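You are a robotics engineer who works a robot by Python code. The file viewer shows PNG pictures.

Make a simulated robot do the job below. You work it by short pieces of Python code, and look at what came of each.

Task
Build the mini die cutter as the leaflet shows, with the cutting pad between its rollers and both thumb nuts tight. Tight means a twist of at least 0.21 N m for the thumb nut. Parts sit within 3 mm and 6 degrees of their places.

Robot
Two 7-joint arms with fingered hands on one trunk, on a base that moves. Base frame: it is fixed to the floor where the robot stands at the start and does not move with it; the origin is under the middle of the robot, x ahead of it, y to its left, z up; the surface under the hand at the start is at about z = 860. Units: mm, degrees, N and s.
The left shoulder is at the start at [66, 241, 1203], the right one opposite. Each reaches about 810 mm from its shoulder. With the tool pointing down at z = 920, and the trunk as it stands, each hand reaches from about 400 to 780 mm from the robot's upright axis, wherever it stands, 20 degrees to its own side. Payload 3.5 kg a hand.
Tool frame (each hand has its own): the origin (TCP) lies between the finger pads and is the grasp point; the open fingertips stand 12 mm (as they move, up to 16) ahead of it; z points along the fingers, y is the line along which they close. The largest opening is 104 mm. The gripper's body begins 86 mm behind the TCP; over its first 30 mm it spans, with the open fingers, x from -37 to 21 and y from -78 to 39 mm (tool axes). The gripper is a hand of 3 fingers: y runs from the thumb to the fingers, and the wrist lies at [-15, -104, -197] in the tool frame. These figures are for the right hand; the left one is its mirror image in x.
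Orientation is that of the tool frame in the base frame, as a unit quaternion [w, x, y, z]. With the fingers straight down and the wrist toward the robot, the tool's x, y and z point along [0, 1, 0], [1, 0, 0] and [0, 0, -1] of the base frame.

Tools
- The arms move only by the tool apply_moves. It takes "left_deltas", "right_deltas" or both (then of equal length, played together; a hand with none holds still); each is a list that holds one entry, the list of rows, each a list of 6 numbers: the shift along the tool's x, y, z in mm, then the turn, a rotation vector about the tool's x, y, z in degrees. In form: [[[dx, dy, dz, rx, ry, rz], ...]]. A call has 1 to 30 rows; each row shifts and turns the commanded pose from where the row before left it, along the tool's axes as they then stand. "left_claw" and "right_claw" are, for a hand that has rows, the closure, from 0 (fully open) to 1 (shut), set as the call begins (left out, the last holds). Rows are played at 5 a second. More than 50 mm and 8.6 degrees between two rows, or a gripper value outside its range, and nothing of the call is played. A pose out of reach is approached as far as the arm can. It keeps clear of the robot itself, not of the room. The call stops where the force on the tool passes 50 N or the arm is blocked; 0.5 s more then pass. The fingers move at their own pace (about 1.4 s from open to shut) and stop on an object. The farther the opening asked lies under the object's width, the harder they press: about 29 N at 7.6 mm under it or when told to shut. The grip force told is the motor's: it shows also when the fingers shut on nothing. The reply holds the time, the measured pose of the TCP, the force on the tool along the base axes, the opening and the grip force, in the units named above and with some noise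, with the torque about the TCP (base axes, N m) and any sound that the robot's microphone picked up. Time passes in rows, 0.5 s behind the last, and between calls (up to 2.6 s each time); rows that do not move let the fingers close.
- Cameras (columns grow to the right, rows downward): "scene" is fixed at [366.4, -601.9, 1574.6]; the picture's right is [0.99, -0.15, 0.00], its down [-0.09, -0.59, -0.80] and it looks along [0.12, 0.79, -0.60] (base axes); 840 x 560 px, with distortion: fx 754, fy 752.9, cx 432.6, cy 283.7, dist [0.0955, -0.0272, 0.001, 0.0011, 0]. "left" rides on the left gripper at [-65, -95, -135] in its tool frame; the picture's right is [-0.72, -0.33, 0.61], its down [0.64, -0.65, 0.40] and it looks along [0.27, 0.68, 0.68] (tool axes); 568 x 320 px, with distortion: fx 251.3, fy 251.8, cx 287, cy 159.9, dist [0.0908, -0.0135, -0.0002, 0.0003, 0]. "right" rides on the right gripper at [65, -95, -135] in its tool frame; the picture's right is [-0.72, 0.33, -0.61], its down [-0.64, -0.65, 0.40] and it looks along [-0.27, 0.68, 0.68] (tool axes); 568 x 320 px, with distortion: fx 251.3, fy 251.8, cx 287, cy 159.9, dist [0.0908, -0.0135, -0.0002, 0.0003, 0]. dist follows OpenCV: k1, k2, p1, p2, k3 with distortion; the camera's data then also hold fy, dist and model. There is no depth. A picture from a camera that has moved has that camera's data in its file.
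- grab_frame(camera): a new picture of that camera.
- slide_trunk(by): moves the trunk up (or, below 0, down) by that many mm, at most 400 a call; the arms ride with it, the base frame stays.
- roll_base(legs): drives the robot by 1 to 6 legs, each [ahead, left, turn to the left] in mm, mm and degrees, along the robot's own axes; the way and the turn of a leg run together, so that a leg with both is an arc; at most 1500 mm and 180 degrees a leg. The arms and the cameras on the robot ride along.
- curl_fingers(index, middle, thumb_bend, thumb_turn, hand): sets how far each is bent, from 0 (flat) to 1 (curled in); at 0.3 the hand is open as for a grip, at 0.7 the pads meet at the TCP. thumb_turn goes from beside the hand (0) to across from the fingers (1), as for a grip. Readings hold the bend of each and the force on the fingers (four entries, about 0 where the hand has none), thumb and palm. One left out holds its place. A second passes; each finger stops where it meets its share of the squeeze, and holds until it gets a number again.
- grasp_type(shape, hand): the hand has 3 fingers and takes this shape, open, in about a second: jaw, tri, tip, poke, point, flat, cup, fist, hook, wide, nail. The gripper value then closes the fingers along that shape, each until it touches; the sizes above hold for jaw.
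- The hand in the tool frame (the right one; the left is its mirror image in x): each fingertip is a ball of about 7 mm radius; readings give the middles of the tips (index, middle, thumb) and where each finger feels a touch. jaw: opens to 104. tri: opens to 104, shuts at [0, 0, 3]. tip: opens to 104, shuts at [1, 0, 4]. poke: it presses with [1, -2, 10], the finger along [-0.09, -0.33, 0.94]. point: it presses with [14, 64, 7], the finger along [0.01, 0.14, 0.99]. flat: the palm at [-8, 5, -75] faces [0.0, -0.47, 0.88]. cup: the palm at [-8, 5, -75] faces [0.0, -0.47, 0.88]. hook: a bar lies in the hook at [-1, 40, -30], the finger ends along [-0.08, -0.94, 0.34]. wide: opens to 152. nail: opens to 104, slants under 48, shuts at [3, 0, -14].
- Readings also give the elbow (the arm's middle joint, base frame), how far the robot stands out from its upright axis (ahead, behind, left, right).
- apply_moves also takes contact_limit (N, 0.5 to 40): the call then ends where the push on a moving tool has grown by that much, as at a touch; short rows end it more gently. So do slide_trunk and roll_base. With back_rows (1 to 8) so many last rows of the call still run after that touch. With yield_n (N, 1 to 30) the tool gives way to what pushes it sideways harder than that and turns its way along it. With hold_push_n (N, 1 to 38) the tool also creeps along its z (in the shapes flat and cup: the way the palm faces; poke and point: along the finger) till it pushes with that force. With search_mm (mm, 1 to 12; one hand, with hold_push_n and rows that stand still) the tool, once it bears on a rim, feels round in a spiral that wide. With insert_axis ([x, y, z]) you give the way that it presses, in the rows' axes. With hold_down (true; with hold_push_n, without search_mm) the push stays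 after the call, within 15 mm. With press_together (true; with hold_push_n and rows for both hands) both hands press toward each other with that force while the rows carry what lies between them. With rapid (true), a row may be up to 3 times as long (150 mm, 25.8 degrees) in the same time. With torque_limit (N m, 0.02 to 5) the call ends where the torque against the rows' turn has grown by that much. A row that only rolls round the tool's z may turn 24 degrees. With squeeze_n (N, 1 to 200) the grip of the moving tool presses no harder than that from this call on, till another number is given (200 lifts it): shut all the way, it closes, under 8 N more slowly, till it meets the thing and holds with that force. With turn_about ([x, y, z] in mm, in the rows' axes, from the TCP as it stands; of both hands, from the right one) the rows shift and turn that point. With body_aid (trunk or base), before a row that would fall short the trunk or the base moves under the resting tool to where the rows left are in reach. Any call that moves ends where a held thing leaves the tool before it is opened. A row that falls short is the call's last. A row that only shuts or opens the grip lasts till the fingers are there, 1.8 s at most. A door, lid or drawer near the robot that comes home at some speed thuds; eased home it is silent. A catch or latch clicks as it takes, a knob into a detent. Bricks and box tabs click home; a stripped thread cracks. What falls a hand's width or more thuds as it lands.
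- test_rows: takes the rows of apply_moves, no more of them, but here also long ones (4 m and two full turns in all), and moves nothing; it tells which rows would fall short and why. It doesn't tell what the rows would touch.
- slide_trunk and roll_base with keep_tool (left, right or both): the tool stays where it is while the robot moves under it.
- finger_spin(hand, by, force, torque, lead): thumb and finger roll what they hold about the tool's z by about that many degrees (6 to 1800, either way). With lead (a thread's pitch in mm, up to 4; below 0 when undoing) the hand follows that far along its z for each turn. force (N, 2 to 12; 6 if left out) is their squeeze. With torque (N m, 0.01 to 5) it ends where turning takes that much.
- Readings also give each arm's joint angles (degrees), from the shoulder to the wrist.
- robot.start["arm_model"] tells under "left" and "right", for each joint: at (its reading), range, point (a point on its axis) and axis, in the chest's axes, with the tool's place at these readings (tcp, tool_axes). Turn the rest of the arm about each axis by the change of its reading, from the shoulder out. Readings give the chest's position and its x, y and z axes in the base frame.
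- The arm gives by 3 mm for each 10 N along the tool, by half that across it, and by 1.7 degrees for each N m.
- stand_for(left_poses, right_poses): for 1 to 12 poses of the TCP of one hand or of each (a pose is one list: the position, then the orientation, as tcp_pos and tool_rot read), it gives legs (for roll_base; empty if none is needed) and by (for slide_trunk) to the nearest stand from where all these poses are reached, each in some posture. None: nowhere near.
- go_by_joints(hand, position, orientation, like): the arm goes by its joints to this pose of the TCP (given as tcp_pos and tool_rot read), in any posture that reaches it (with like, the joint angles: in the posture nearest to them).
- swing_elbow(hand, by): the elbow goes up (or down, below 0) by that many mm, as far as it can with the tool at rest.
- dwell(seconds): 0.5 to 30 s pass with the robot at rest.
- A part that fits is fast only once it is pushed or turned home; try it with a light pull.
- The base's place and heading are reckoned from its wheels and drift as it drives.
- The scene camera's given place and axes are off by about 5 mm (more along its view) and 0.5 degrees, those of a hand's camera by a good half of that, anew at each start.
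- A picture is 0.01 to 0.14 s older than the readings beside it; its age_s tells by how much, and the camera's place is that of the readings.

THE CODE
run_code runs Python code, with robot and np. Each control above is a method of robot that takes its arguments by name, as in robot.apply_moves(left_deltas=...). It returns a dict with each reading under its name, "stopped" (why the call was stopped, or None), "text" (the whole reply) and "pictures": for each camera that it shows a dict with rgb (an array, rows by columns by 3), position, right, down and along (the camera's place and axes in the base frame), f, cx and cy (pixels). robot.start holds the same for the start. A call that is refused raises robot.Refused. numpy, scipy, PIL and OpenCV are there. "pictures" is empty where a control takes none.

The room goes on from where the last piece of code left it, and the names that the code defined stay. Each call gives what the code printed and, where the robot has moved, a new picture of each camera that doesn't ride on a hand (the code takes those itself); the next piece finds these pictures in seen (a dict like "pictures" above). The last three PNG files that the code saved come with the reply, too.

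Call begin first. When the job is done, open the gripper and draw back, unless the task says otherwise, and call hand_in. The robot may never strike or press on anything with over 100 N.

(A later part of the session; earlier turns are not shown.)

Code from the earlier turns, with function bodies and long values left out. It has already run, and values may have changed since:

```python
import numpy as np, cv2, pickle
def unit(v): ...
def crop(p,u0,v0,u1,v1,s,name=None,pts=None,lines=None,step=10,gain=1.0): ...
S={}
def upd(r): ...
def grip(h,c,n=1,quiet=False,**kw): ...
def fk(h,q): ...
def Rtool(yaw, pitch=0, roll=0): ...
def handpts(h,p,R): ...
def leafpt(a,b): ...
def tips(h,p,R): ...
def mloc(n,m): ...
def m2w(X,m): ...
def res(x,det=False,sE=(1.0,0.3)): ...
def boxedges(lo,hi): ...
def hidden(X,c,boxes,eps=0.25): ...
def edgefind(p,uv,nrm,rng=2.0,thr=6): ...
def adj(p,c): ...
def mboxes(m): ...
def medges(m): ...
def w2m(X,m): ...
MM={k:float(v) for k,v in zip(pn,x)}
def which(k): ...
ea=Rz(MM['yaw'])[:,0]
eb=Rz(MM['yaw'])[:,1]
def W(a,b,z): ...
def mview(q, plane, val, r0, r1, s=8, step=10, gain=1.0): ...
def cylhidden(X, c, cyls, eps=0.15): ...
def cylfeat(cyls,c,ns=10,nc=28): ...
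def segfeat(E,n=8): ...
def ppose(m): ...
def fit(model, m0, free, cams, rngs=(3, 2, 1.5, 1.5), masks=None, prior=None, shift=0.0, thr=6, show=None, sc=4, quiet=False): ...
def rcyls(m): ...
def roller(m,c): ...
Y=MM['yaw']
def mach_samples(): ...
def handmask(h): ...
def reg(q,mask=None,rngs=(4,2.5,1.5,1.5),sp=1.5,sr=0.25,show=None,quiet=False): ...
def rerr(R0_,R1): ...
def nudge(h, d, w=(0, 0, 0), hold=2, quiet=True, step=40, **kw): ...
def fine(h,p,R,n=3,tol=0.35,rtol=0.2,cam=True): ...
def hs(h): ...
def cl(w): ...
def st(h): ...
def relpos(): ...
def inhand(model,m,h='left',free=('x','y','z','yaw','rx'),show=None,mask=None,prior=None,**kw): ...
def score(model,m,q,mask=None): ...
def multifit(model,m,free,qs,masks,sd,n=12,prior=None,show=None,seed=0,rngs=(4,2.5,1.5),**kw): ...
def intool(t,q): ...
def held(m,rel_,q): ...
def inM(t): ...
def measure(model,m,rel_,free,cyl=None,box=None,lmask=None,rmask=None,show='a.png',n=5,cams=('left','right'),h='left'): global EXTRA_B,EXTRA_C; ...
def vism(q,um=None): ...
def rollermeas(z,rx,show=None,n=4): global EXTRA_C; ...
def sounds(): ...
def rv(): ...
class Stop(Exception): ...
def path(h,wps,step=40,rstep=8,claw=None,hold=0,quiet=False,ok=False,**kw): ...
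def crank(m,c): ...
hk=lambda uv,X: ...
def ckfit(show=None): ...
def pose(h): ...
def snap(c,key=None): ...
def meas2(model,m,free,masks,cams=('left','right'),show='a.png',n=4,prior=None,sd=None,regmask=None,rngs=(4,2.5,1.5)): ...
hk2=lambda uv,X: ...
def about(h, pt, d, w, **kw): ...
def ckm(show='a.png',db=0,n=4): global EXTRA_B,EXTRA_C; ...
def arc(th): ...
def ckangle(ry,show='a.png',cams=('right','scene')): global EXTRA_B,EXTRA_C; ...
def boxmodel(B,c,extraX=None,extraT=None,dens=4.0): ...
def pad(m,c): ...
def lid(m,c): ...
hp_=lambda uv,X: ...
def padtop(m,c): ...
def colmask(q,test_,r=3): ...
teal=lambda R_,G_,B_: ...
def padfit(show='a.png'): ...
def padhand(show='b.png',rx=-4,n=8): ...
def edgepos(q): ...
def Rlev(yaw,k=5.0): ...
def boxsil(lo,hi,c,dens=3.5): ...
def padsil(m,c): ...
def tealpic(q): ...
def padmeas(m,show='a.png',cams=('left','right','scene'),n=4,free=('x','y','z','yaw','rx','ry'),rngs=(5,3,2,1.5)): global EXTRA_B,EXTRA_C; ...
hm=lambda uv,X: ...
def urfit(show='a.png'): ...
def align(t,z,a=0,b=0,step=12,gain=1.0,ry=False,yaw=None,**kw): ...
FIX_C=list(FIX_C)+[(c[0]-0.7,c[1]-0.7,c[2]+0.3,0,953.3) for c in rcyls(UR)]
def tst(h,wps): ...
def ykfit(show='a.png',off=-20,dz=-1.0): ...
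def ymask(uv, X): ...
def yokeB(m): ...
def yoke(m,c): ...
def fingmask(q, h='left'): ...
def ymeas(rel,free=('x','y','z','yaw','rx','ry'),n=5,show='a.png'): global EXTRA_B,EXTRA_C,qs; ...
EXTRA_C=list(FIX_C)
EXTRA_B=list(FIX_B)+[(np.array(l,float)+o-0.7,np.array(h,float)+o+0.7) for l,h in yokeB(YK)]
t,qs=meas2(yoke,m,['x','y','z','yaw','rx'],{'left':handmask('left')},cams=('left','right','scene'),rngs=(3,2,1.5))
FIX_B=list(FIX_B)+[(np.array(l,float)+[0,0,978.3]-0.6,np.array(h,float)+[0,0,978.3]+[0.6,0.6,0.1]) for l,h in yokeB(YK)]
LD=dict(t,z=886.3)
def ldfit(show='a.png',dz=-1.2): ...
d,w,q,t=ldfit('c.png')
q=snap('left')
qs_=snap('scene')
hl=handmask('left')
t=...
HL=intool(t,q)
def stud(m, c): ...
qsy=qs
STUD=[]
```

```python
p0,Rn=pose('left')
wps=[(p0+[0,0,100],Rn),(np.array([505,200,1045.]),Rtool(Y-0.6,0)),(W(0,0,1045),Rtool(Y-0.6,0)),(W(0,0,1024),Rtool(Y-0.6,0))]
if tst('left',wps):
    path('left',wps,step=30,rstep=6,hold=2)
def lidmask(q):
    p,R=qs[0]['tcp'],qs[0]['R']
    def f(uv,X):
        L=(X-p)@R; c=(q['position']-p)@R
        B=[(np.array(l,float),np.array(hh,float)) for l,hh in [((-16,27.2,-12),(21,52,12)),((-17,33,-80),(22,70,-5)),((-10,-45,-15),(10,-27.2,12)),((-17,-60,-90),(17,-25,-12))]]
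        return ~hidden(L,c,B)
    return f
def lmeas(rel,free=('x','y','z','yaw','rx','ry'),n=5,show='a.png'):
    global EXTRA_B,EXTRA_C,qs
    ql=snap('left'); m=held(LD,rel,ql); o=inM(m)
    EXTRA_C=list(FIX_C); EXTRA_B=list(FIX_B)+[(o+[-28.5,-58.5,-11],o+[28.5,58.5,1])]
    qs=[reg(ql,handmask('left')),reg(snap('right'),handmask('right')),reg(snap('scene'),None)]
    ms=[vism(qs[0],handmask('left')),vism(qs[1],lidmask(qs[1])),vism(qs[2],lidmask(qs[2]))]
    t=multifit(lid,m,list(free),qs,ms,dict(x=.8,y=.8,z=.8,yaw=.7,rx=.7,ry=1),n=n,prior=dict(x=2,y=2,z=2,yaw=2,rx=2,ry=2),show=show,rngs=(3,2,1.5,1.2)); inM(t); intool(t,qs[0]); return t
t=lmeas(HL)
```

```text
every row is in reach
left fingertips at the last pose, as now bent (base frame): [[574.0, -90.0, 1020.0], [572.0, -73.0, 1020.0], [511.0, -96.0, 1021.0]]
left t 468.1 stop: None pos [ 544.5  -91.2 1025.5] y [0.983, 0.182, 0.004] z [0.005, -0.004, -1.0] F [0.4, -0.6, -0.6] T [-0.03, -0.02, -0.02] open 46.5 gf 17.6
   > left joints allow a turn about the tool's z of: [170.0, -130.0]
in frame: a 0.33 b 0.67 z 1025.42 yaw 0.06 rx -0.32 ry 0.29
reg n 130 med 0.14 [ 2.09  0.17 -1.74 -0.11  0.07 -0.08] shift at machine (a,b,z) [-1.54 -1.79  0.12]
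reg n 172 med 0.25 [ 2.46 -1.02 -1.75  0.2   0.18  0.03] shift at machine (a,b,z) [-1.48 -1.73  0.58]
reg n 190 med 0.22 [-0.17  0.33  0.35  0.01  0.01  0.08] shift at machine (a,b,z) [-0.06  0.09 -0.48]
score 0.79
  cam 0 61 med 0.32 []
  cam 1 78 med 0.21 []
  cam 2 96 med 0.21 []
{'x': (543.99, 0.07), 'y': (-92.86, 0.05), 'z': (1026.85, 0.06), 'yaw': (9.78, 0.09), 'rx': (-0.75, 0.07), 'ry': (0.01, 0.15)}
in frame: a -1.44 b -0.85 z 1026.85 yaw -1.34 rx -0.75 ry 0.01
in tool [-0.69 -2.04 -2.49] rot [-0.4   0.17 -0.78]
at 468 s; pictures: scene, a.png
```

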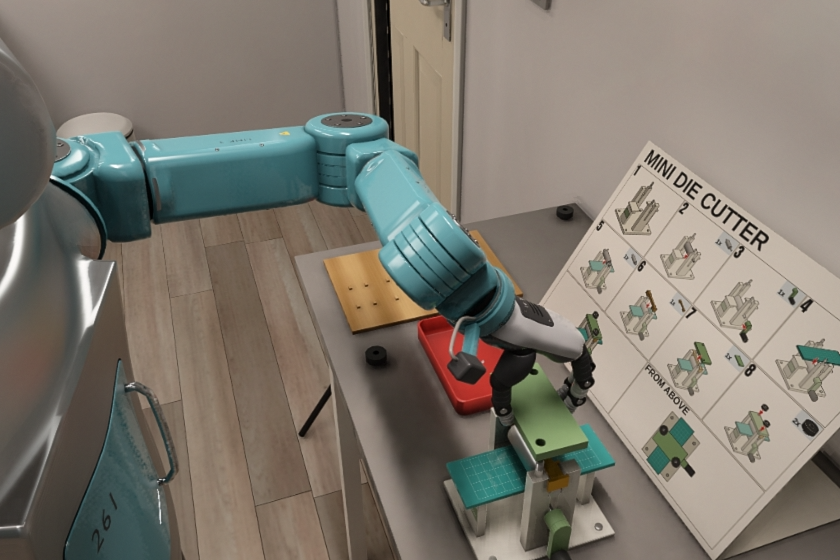

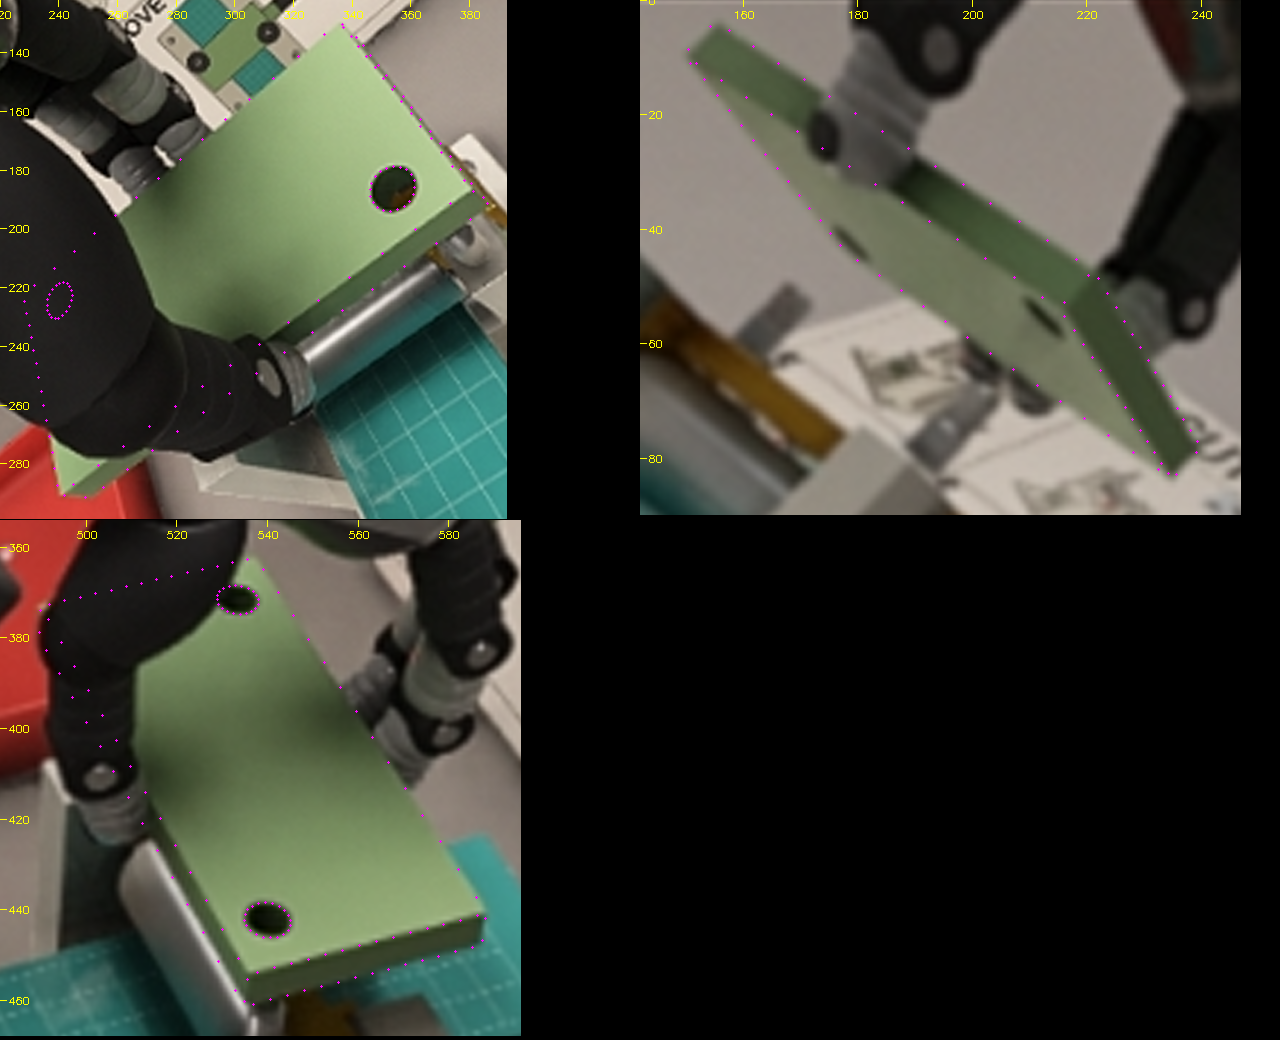

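```python
HL=intool(t,qs[0]); HL=(np.array([0,-1.2,-1.8]),HL[1])
align(t,1012,a=-0.2,b=-0.2,gain=0.85,step=5,contact_limit=2.5,quiet=False)
t=lmeas(HL)
```

```text
in tool [-0.69 -2.04 -2.49] rot [-0.4   0.17 -0.78]
align d [  1.08   0.89 -14.84] w [0.62 0.12 1.14]
left t 469.2 stop: None pos [ 543.   -89.1 1009.3] y [0.98, 0.201, 0.007] z [0.004, 0.012, -1.0] F [0.1, 1.1, -0.4] T [-0.01, 0.04, -0.01] open 46.5 gf 17.7
   > left joints allow a turn about the tool's z of: [180.0, -120.0]
in frame: a -2.57 b 1.40 z 1010.83 yaw -0.41 rx 0.13 ry -0.15
reg n 112 med 0.1 [ 1.5  -0.16 -0.27 -0.1   0.04 -0.01] shift at machine (a,b,z) [-0.22 -1.34 -0.52]
reg n 176 med 0.24 [ 2.67 -0.92 -1.64  0.19  0.22  0.02] shift at machine (a,b,z) [-1.5  -1.75  0.57]
reg n 167 med 0.2 [ 0.01  6.05 -0.33 -0.36  0.02  0.11] shift at machine (a,b,z) [ 0.    0.03 -1.2 ]
score 0.74
  cam 0 62 med 0.25 []
  cam 1 72 med 0.24 []
  cam 2 89 med 0.28 []
{'x': (542.46, 0.08), 'y': (-91.38, 0.05), 'z': (1011.37, 0.07), 'yaw': (11.16, 0.1), 'rx': (0.34, 0.08), 'ry': (-0.08, 0.16)}
in frame: a -2.66 b 0.90 z 1011.37 yaw 0.04 rx 0.34 ry -0.08
in tool [-0.49 -1.29 -2.34] rot [-0.19  0.23 -0.33]
at 469 s; pictures: scene, a.png
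```

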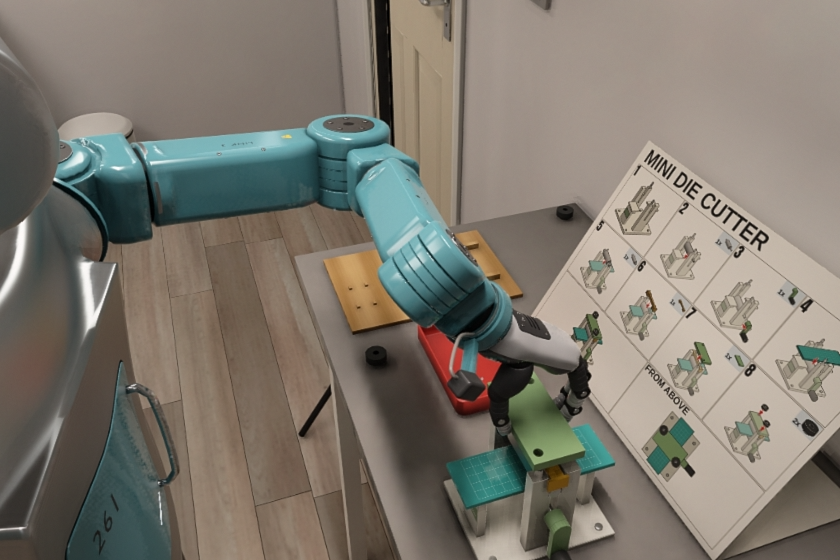

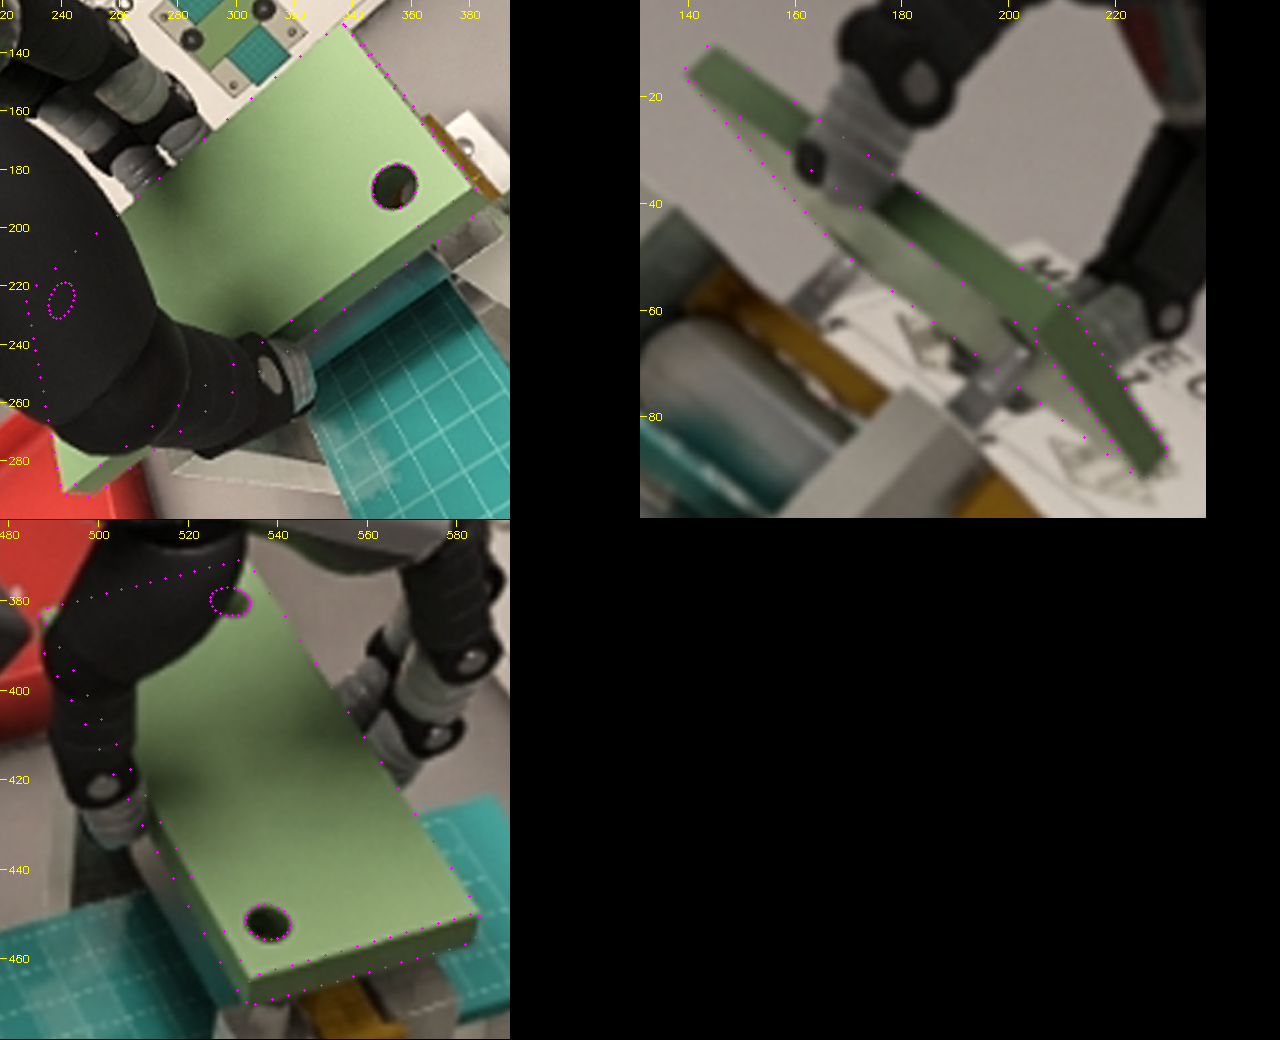

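```python
align(t,1010.8,a=-0.1,b=0.0,gain=0.0,step=1.5,hold=2,quiet=False)
t=lmeas(HL)
```

```text
align d [ 2.69 -0.39 -0.57] w [-0. -0. -0.]
left t 470.1 stop: None pos [ 547.   -90.1 1008.8] y [0.98, 0.201, 0.007] z [0.004, 0.012, -1.0] F [-0.1, 0.1, -0.1] T [0.01, 0.0, 0.06] open 46.5 gf 18.0
   > left joints allow a turn about the tool's z of: [170.0, -120.0]
in frame: a -1.45 b -0.44 z 1010.61 yaw -0.35 rx 0.15 ry -0.12
reg n 111 med 0.08 [ 3.11  2.33  0.23 -0.59  0.54 -0.02] shift at machine (a,b,z) [ 0.17 -0.4  -1.48]
reg n 175 med 0.25 [ 2.42 -0.99 -1.91  0.21  0.17  0.02] shift at machine (a,b,z) [-1.56 -1.85  0.55]
reg n 170 med 0.23 [ 0.14  0.58  0.   -0.02  0.02  0.04] shift at machine (a,b,z) [-0.07 -0.07 -0.27]
score 0.67
  cam 0 40 med 0.57 []
  cam 1 71 med 0.11 []
  cam 2 84 med 0.1 []
{'x': (545.25, 0.08), 'y': (-91.94, 0.06), 'z': (1011.04, 0.07), 'yaw': (12.1, 0.1), 'rx': (0.08, 0.07), 'ry': (-0.1, 0.16)}
in frame: a -0.03 b -0.19 z 1011.04 yaw 0.98 rx 0.08 ry -0.10
in tool [ 0.25  0.23 -2.23] rot [-0.47  0.2   0.55]
at 470 s; pictures: scene, a.png
```

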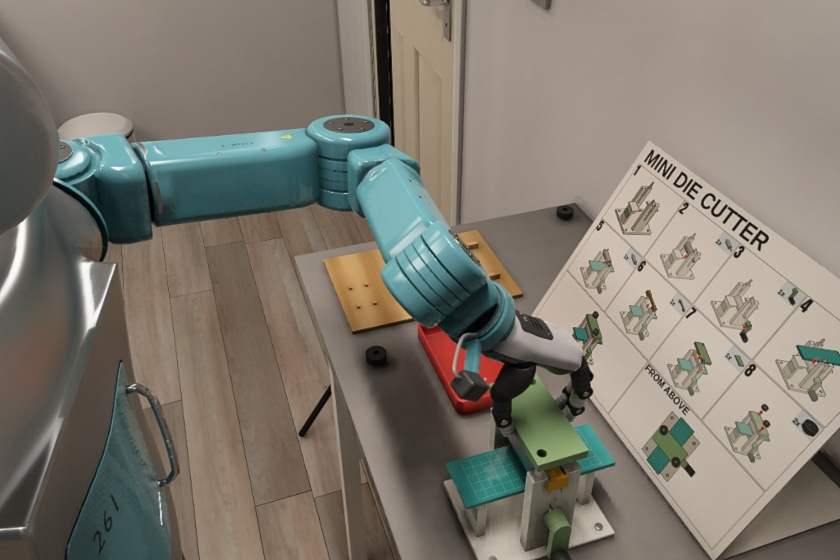

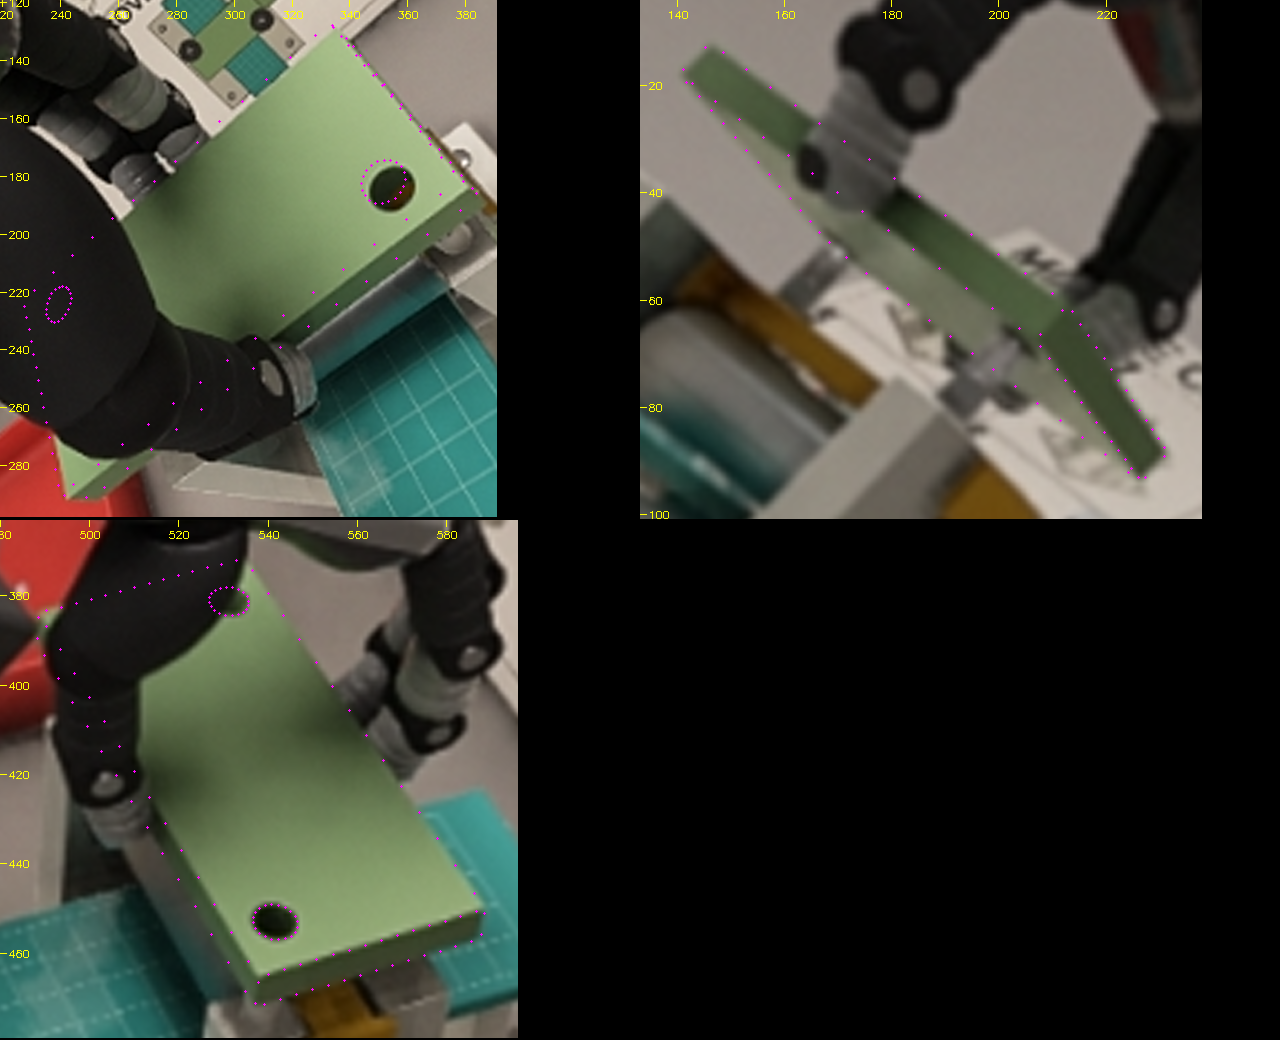

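```python
def lmeas2(m,free=('x','y','z','yaw','rx','ry'),n=4,show='a.png'):
    global EXTRA_B,EXTRA_C,qs
    ql=snap('left'); o=w2m([m['x'],m['y'],m['z']],MM)
    EXTRA_C=list(FIX_C); EXTRA_B=list(FIX_B)+[(o+[-28.5,-58.5,-11],o+[28.5,58.5,1])]
    qs=[ql,reg(snap('right'),handmask('right')),reg(snap('scene'),None)]
    ms=[vism(qs[1],lidmask(qs[1])),vism(qs[2],lidmask(qs[2]))]
    t=multifit(lid,m,list(free),qs[1:],ms,dict(x=.8,y=.8,z=.8,yaw=.7,rx=.7,ry=1),n=n,prior=dict(x=2,y=2,z=2,yaw=2,rx=2,ry=2),show=show,rngs=(3,2,1.5,1.2)); inM(t); return t
t=lmeas2(t)
nudge('left',[0,0,-0.3],[0,0,-0.6],hold=2,quiet=False)
t=lmeas2(t)
```

```text
reg n 171 med 0.24 [ 2.97 -1.42 -2.03  0.29  0.24  0.03] shift at machine (a,b,z) [-1.7  -2.01  0.57]
reg n 170 med 0.22 [ 0.12  0.63  0.01 -0.02  0.02  0.04] shift at machine (a,b,z) [-0.07 -0.07 -0.29]
score 0.82
  cam 0 73 med 0.07 []
  cam 1 83 med 0.07 []
{'x': (545.25, 0.09), 'y': (-91.84, 0.08), 'z': (1010.99, 0.07), 'yaw': (12.07, 0.11), 'rx': (0.04, 0.07), 'ry': (-0.05, 0.16)}
in frame: a -0.02 b -0.08 z 1010.99 yaw 0.95 rx 0.04 ry -0.05
left t 470.8 stop: None pos [ 547.1  -90.2 1008.3] y [0.981, 0.191, 0.008] z [0.006, 0.011, -1.0] F [-0.3, -0.2, -1.2] T [0.0, -0.02, -0.04] open 46.5 gf 17.8
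   > left joints allow a turn about the tool's z of: [170.0, -130.0]
reg n 176 med 0.25 [ 2.71 -1.2  -1.81  0.25  0.22  0.03] shift at machine (a,b,z) [-1.55 -1.82  0.53]
reg n 172 med 0.23 [ 0.1   0.8   0.02 -0.03  0.02  0.04] shift at machine (a,b,z) [-0.06 -0.05 -0.33]
score 0.82
  cam 0 72 med 0.2 []
  cam 1 84 med 0.07 []
{'x': (545.32, 0.09), 'y': (-91.81, 0.08), 'z': (1010.42, 0.07), 'yaw': (11.59, 0.12), 'rx': (0.04, 0.07), 'ry': (-0.06, 0.16)}
in frame: a 0.06 b -0.07 z 1010.42 yaw 0.47 rx 0.04 ry -0.06
at 471 s; pictures: scene, a.png
```

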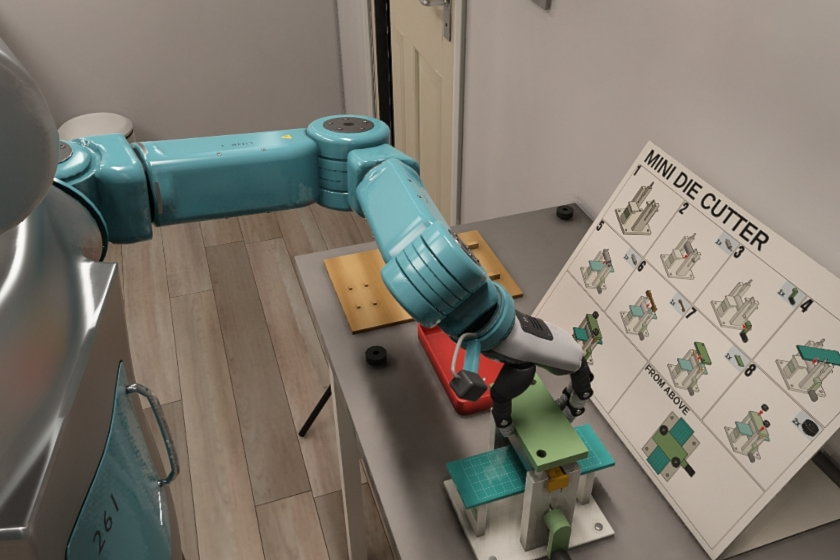

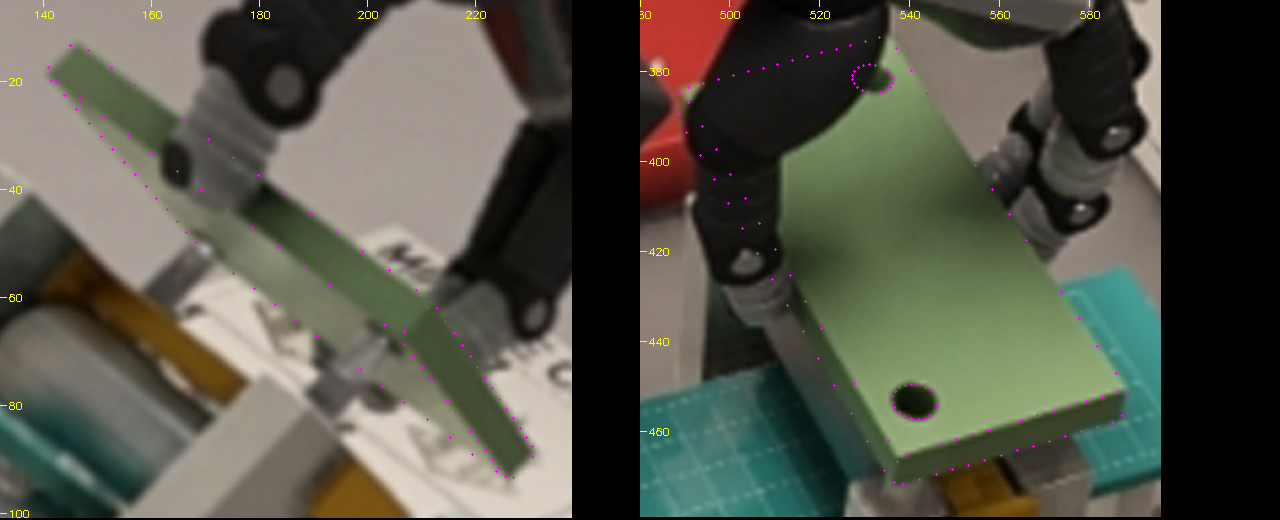

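```python
nudge('left',[0,0,-0.2],[0,0,-0.3],hold=1,quiet=False)
nudge('left',[0,0,-8],step=1,contact_limit=2.5,quiet=False)
hs('left')
t=lmeas2(dict(t,z=t['z']-8))
```

```text
left t 471.4 stop: None pos [ 547.   -88.1 1007.8] y [0.983, 0.183, 0.007] z [0.005, 0.012, -1.0] F [0.2, -0.9, -1.0] T [0.02, 0.02, -0.01] open 46.5 gf 17.6
   > left joints allow a turn about the tool's z of: [170.0, -120.0]
left t 473.5 stop: None pos [ 547.3  -89.5 1000. ] y [0.983, 0.182, 0.007] z [0.005, 0.012, -1.0] F [0.5, 0.4, -0.4] T [-0.01, -0.01, -0.01] open 46.5 gf 18.1
   > left joints allow a turn about the tool's z of: [170.0, -120.0]
  tips [[-5.1, 30.2, 3.7], [11.5, 31.6, 4.4], [0.1, -32.9, 2.6]] ff [10.9, 6.5, 0.1, 0.0, 17.4, 0.1] open 46.5 gf 18.1 F [0.5, 0.4, -0.4] T [-0.01, -0.01, -0.01] q [89.8, 23.9, -81.8, 108.3, 47.3, -98.5, 88.7]
reg n 173 med 0.26 [ 2.31 -0.85 -1.62  0.18  0.18  0.02] shift at machine (a,b,z) [-1.4  -1.64  0.47]
reg n 165 med 0.21 [-0.15  4.95 -0.19 -0.28  0.02  0.13] shift at machine (a,b,z) [-0.05  0.03 -1.08]
score 0.8
  cam 0 69 med 0.22 []
  cam 1 82 med 0.07 []
{'x': (545.96, 0.09), 'y': (-92.44, 0.09), 'z': (1002.19, 0.07), 'yaw': (10.95, 0.12), 'rx': (0.19, 0.08), 'ry': (-0.14, 0.17)}
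in frame: a 0.57 b -0.81 z 1002.19 yaw -0.17 rx 0.19 ry -0.14
at 474 s; pictures: scene, a.png
```

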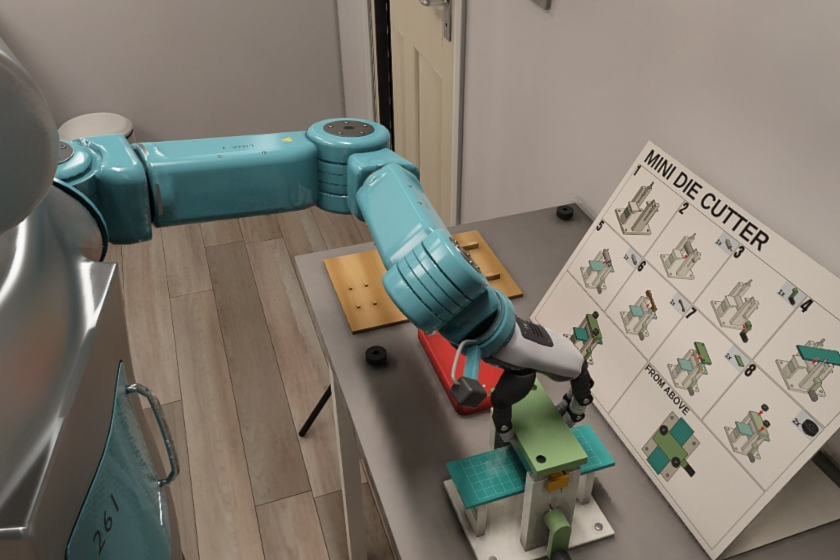

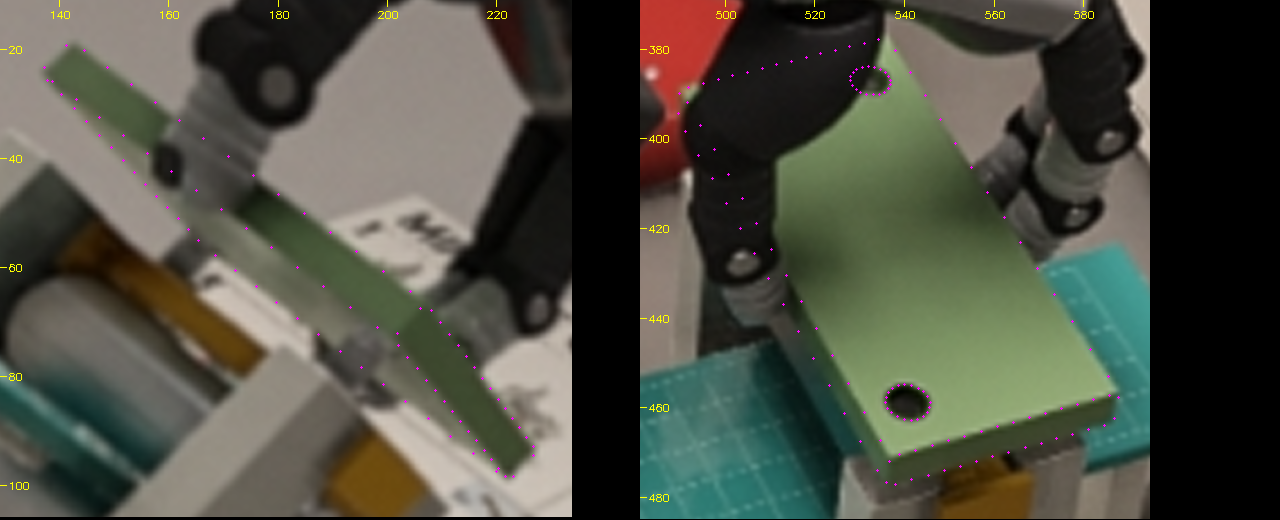

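```python
nudge('left',np.array([0,0,-15])-0.4*ea+0.5*eb,step=1.2,contact_limit=3.5,quiet=False)
hs('left')
t=lmeas2(dict(t,z=max(988.5,t['z']-15)))
```

```text
left t 475.2 stop: stopped in row 6 (left hand): the force on the tool changed by as much as was asked; the commanded pose now lies on the row's line, as far along as the tool got pos [546.7 -89.1 996.4] y [0.983, 0.183, 0.007] z [0.005, 0.012, -1.0] F [-0.6, -0.3, 0.7] T [0.01, 0.0, 0.04] open 46.5 gf 18.0
   > left joints allow a turn about the tool's z of: [170.0, -120.0]
   > stopped in row 6 (left hand): the force on the tool changed by as much as was asked; the commanded pose now lies on the row's line, as far along as the tool got
  tips [[-5.1, 30.2, 3.7], [11.5, 31.6, 4.4], [1.3, -33.4, 2.8]] ff [10.6, 7.0, 0.1, 0.1, 17.4, 0.1] open 46.5 gf 18.0 F [-0.6, -0.3, 0.7] T [0.01, 0.0, 0.04] q [89.4, 24.0, -82.0, 108.5, 46.8, -98.4, 88.9]
reg n 156 med 0.27 [ 1.76 -0.47  0.2   0.11  0.29  0.01] shift at machine (a,b,z) [-0.24 -0.35 -0.06]
reg n 134 med 0.2 [ 0.06  0.18 -0.01  0.01  0.03  0.08] shift at machine (a,b,z) [-0.13 -0.08 -0.16]
score 0.41
  cam 0 46 med 0.61 []
  cam 1 43 med 0.63 []
{'x': (550.44, 0.16), 'y': (-90.16, 0.24), 'z': (987.17, 0.21), 'yaw': (9.45, 0.24), 'rx': (-0.39, 0.21), 'ry': (-2.27, 0.41)}
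in frame: a 5.41 b 0.56 z 987.17 yaw -1.67 rx -0.39 ry -2.27
at 475 s; pictures: scene, a.png
```

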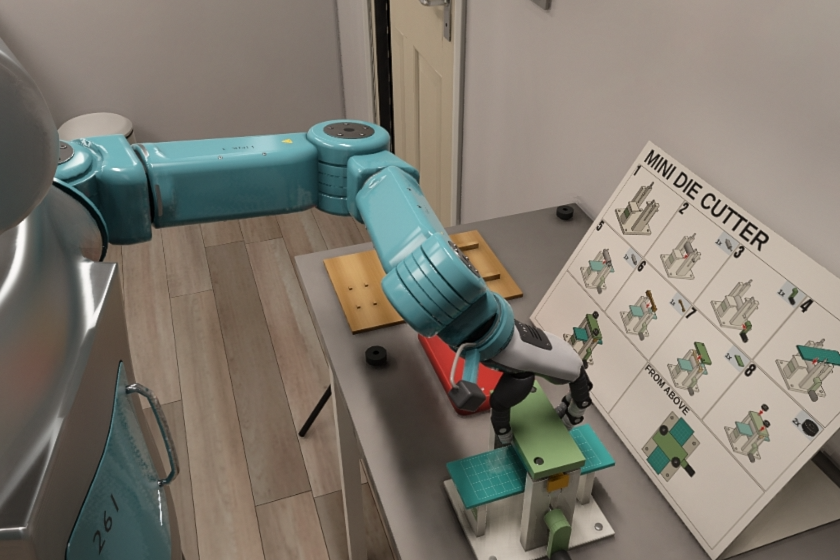

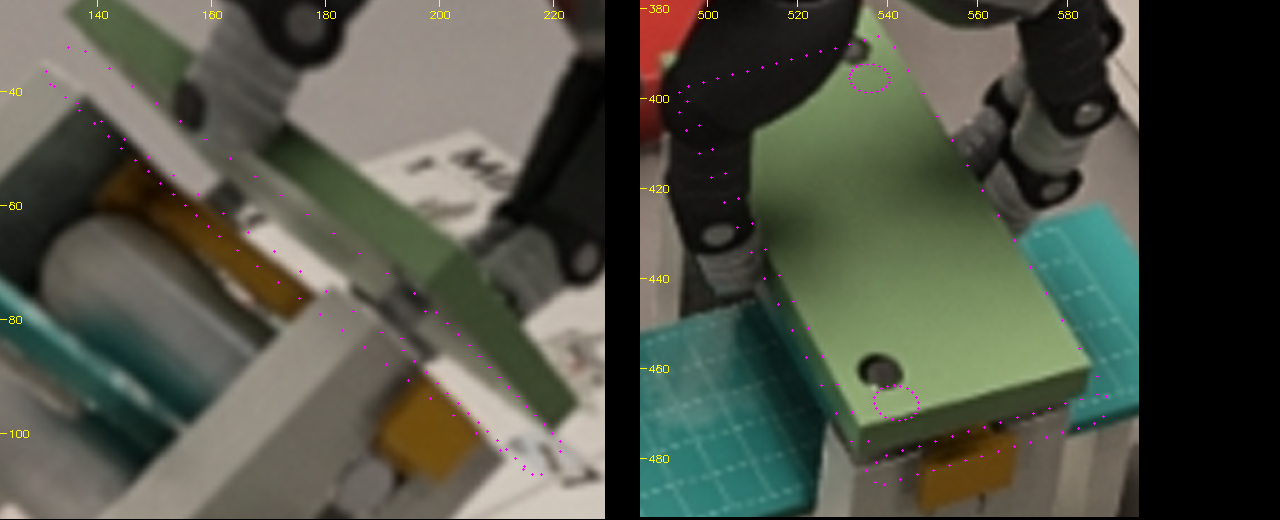

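```python
m=dict(t,x=W(0,0,0)[0],y=W(0,0,0)[1],z=998.5,yaw=Y,rx=0,ry=0)
t=lmeas2(m,n=8)
crop(qs[2],525,450,555,472,24,'b.png'); crop(qs[0],335,165,375,205,18,'c.png',gain=1.5)
r=upd(robot.dwell(seconds=1.0)); hs('left')
```

```text
reg n 184 med 0.26 [ 3.12 -0.5  -1.06  0.12  0.35 -0.02] shift at machine (a,b,z) [-1.42 -1.54  0.49]
reg n 160 med 0.19 [-0.11  5.08 -0.22 -0.28  0.03  0.16] shift at machine (a,b,z) [-0.09  0.04 -1.1 ]
score 0.82
  cam 0 72 med 0.21 []
  cam 1 69 med 0.13 []
{'x': (545.01, 0.09), 'y': (-91.84, 0.1), 'z': (998.58, 0.07), 'yaw': (9.92, 0.12), 'rx': (0.13, 0.08), 'ry': (0.02, 0.17)}
in frame: a -0.25 b -0.04 z 998.58 yaw -1.20 rx 0.13 ry 0.02
  tips [[-5.1, 30.2, 3.7], [11.5, 31.6, 4.4], [1.3, -33.4, 2.8]] ff [10.7, 7.1, 0.0, 0.0, 17.7, 0.0] open 46.5 gf 17.6 F [0.2, 1.0, 0.9] T [0.02, -0.01, 0.04] q [89.4, 24.0, -82.0, 108.5, 46.8, -98.4, 88.9]
at 476 s; pictures: scene, a.png, b.png, c.png
```

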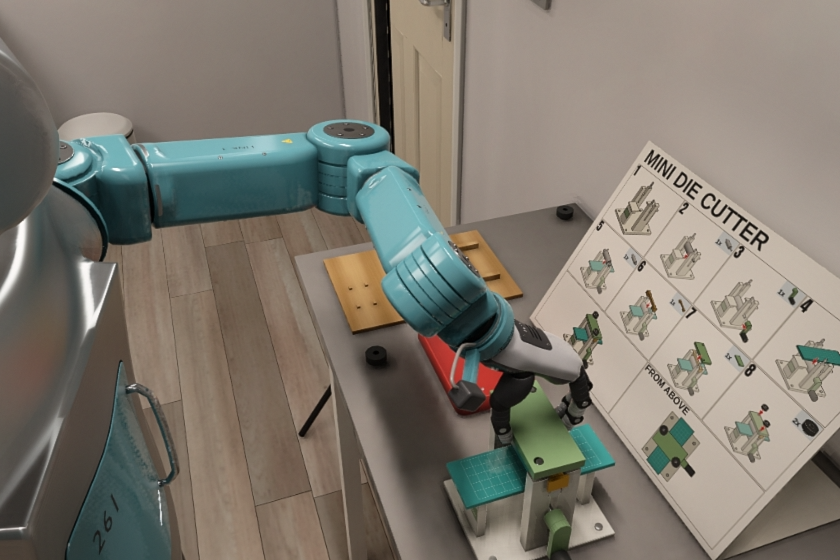

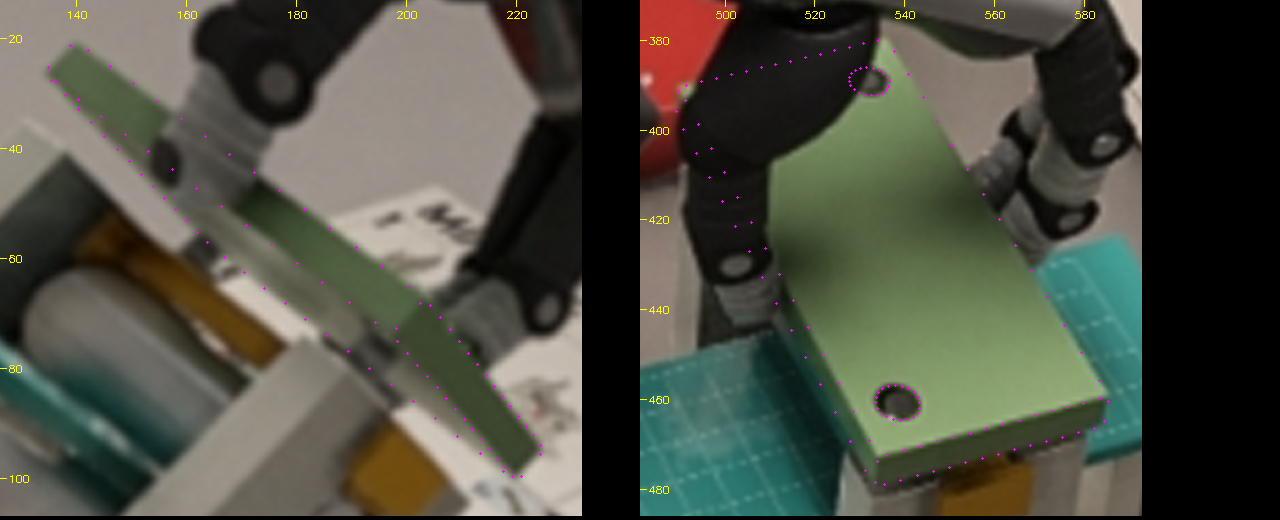

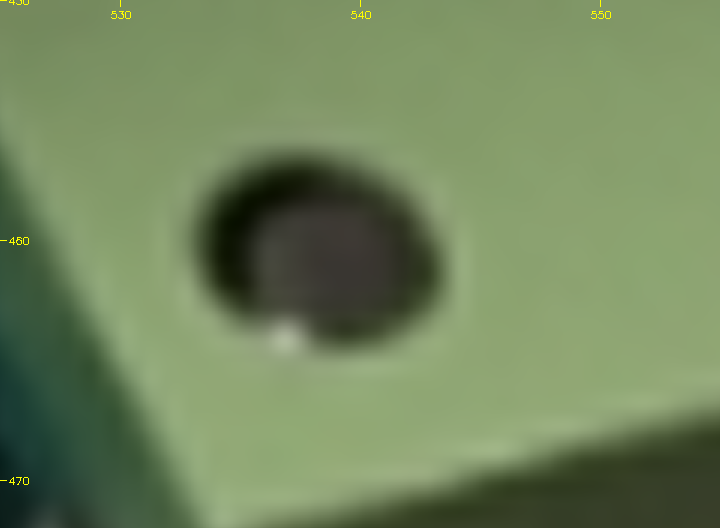

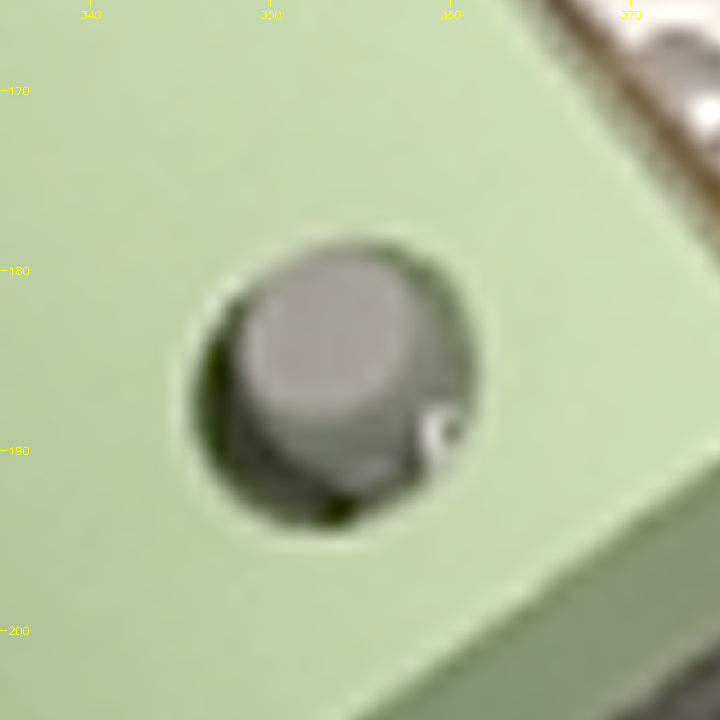

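```python
nudge('left',np.array([0,0,0.9])+0.3*ea,[0,0,0.7],hold=2,quiet=False)
t=lmeas2(dict(t,z=t['z']+0.5))
if abs(t['yaw']-Y)<0.6:
    nudge('left',[0,0,-4],step=1,contact_limit=3,quiet=False)
    t=lmeas2(dict(t,z=S['left tcp_pos'][2]+2.2) if 'left tcp_pos' in S else dict(t,z=pose('left')[0][2]+2.2),n=8)
```

```text
left t 476.8 stop: None pos [546.5 -88.8 996.6] y [0.98, 0.197, 0.005] z [0.003, 0.013, -1.0] F [-0.1, 0.5, -1.8] T [0.05, -0.04, 0.01] open 46.5 gf 17.9
   > left joints allow a turn about the tool's z of: [180.0, -120.0]
reg n 175 med 0.29 [ 0.59 -0.12 -0.14  0.1   0.1  -0.1 ] shift at machine (a,b,z) [-0.12 -0.34 -0.02]
reg n 159 med 0.18 [-0.18  5.49 -0.21 -0.31  0.03  0.15] shift at machine (a,b,z) [-0.07  0.06 -1.17]
score 0.77
  cam 0 69 med 0.24 []
  cam 1 63 med 0.08 []
{'x': (545.48, 0.1), 'y': (-91.08, 0.1), 'z': (998.43, 0.08), 'yaw': (10.8, 0.13), 'rx': (0.36, 0.09), 'ry': (-0.17, 0.19)}
in frame: a 0.36 b 0.61 z 998.43 yaw -0.32 rx 0.36 ry -0.17
left t 478.2 stop: None pos [547.3 -90.8 993.7] y [0.98, 0.197, 0.005] z [0.003, 0.013, -1.0] F [-0.2, -0.3, -0.2] T [0.03, -0.03, 0.0] open 46.5 gf 17.8
   > left joints allow a turn about the tool's z of: [180.0, -120.0]
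reg n 173 med 0.27 [ 2.68 -0.65 -1.43  0.16  0.25 -0.01] shift at machine (a,b,z) [-1.44 -1.65  0.48]
reg n 147 med 0.2 [-0.08  0.44 -0.05 -0.    0.02  0.09] shift at machine (a,b,z) [-0.18 -0.1  -0.2 ]
score 0.77
  cam 0 69 med 0.22 []
  cam 1 55 med 0.1 []
{'x': (545.61, 0.12), 'y': (-91.56, 0.1), 'z': (995.05, 0.07), 'yaw': (11.7, 0.15), 'rx': (0.12, 0.08), 'ry': (-0.33, 0.19)}
in frame: a 0.40 b 0.12 z 995.05 yaw 0.58 rx 0.12 ry -0.33
at 478 s; pictures: scene, a.png
```

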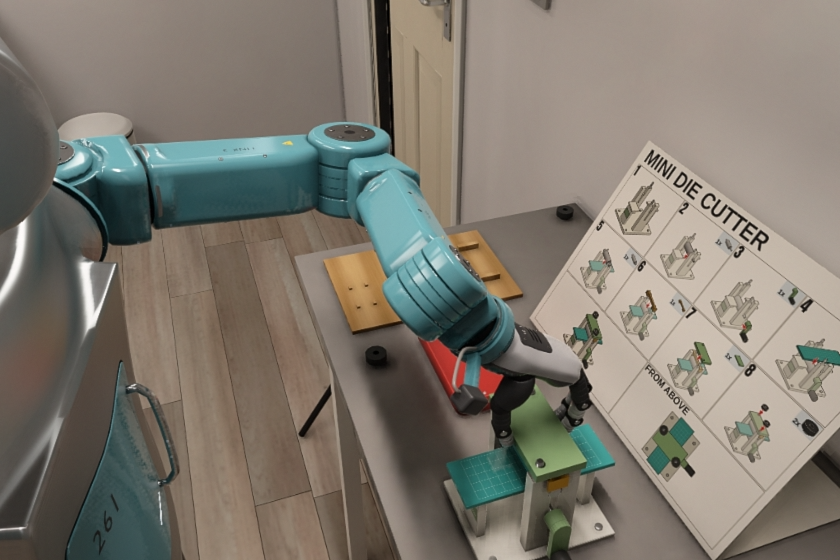

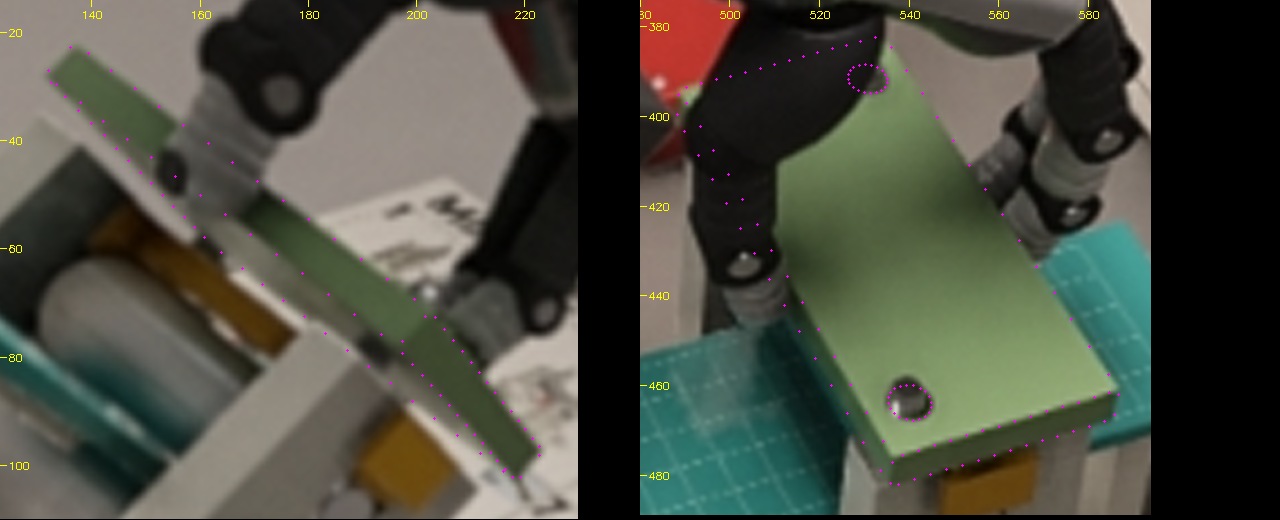

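```python
nudge('left',np.array([0,0,-8])-0.2*ea,[0,0,-0.2],step=1,contact_limit=4,quiet=False)
hs('left')
t=lmeas2(dict(t,z=pose('left')[0][2]+1.8),n=8)
```

```text
left t 480.8 stop: stopped in row 10 (left hand): the force on the tool changed by as much as was asked; the commanded pose now lies on the row's line, as far along as the tool got pos [547.  -89.3 986. ] y [0.98, 0.197, 0.005] z [0.003, 0.013, -1.0] F [0.5, 0.4, 1.1] T [-0.02, 0.0, 0.04] open 46.5 gf 17.9
   > left joints allow a turn about the tool's z of: [180.0, -120.0]
   > stopped in row 10 (left hand): the force on the tool changed by as much as was asked; the commanded pose now lies on the row's line, as far along as the tool got
  tips [[-5.1, 30.2, 3.7], [11.5, 31.6, 4.4], [0.8, -33.3, 2.7]] ff [10.9, 6.5, 0.0, 0.0, 17.4, 0.0] open 46.5 gf 17.9 F [0.5, 0.4, 1.1] T [-0.02, 0.0, 0.04] q [88.2, 23.8, -82.6, 108.1, 45.5, -98.2, 89.7]
reg n 154 med 0.28 [ 2.36 -0.42  0.05  0.1   0.36  0.01] shift at machine (a,b,z) [-0.58 -0.59  0.06]
reg n 130 med 0.18 [ 0.06  0.17 -0.03  0.01  0.02  0.05] shift at machine (a,b,z) [-0.12 -0.08 -0.13]
score 0.8
  cam 0 51 med 0.24 []
  cam 1 54 med 0.07 []
{'x': (546.01, 0.12), 'y': (-90.69, 0.11), 'z': (988.19, 0.13), 'yaw': (11.44, 0.16), 'rx': (-0.05, 0.14), 'ry': (-0.0, 0.25)}
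in frame: a 0.95 b 0.90 z 988.19 yaw 0.33 rx -0.05 ry -0.00
at 481 s; pictures: scene, a.png
```

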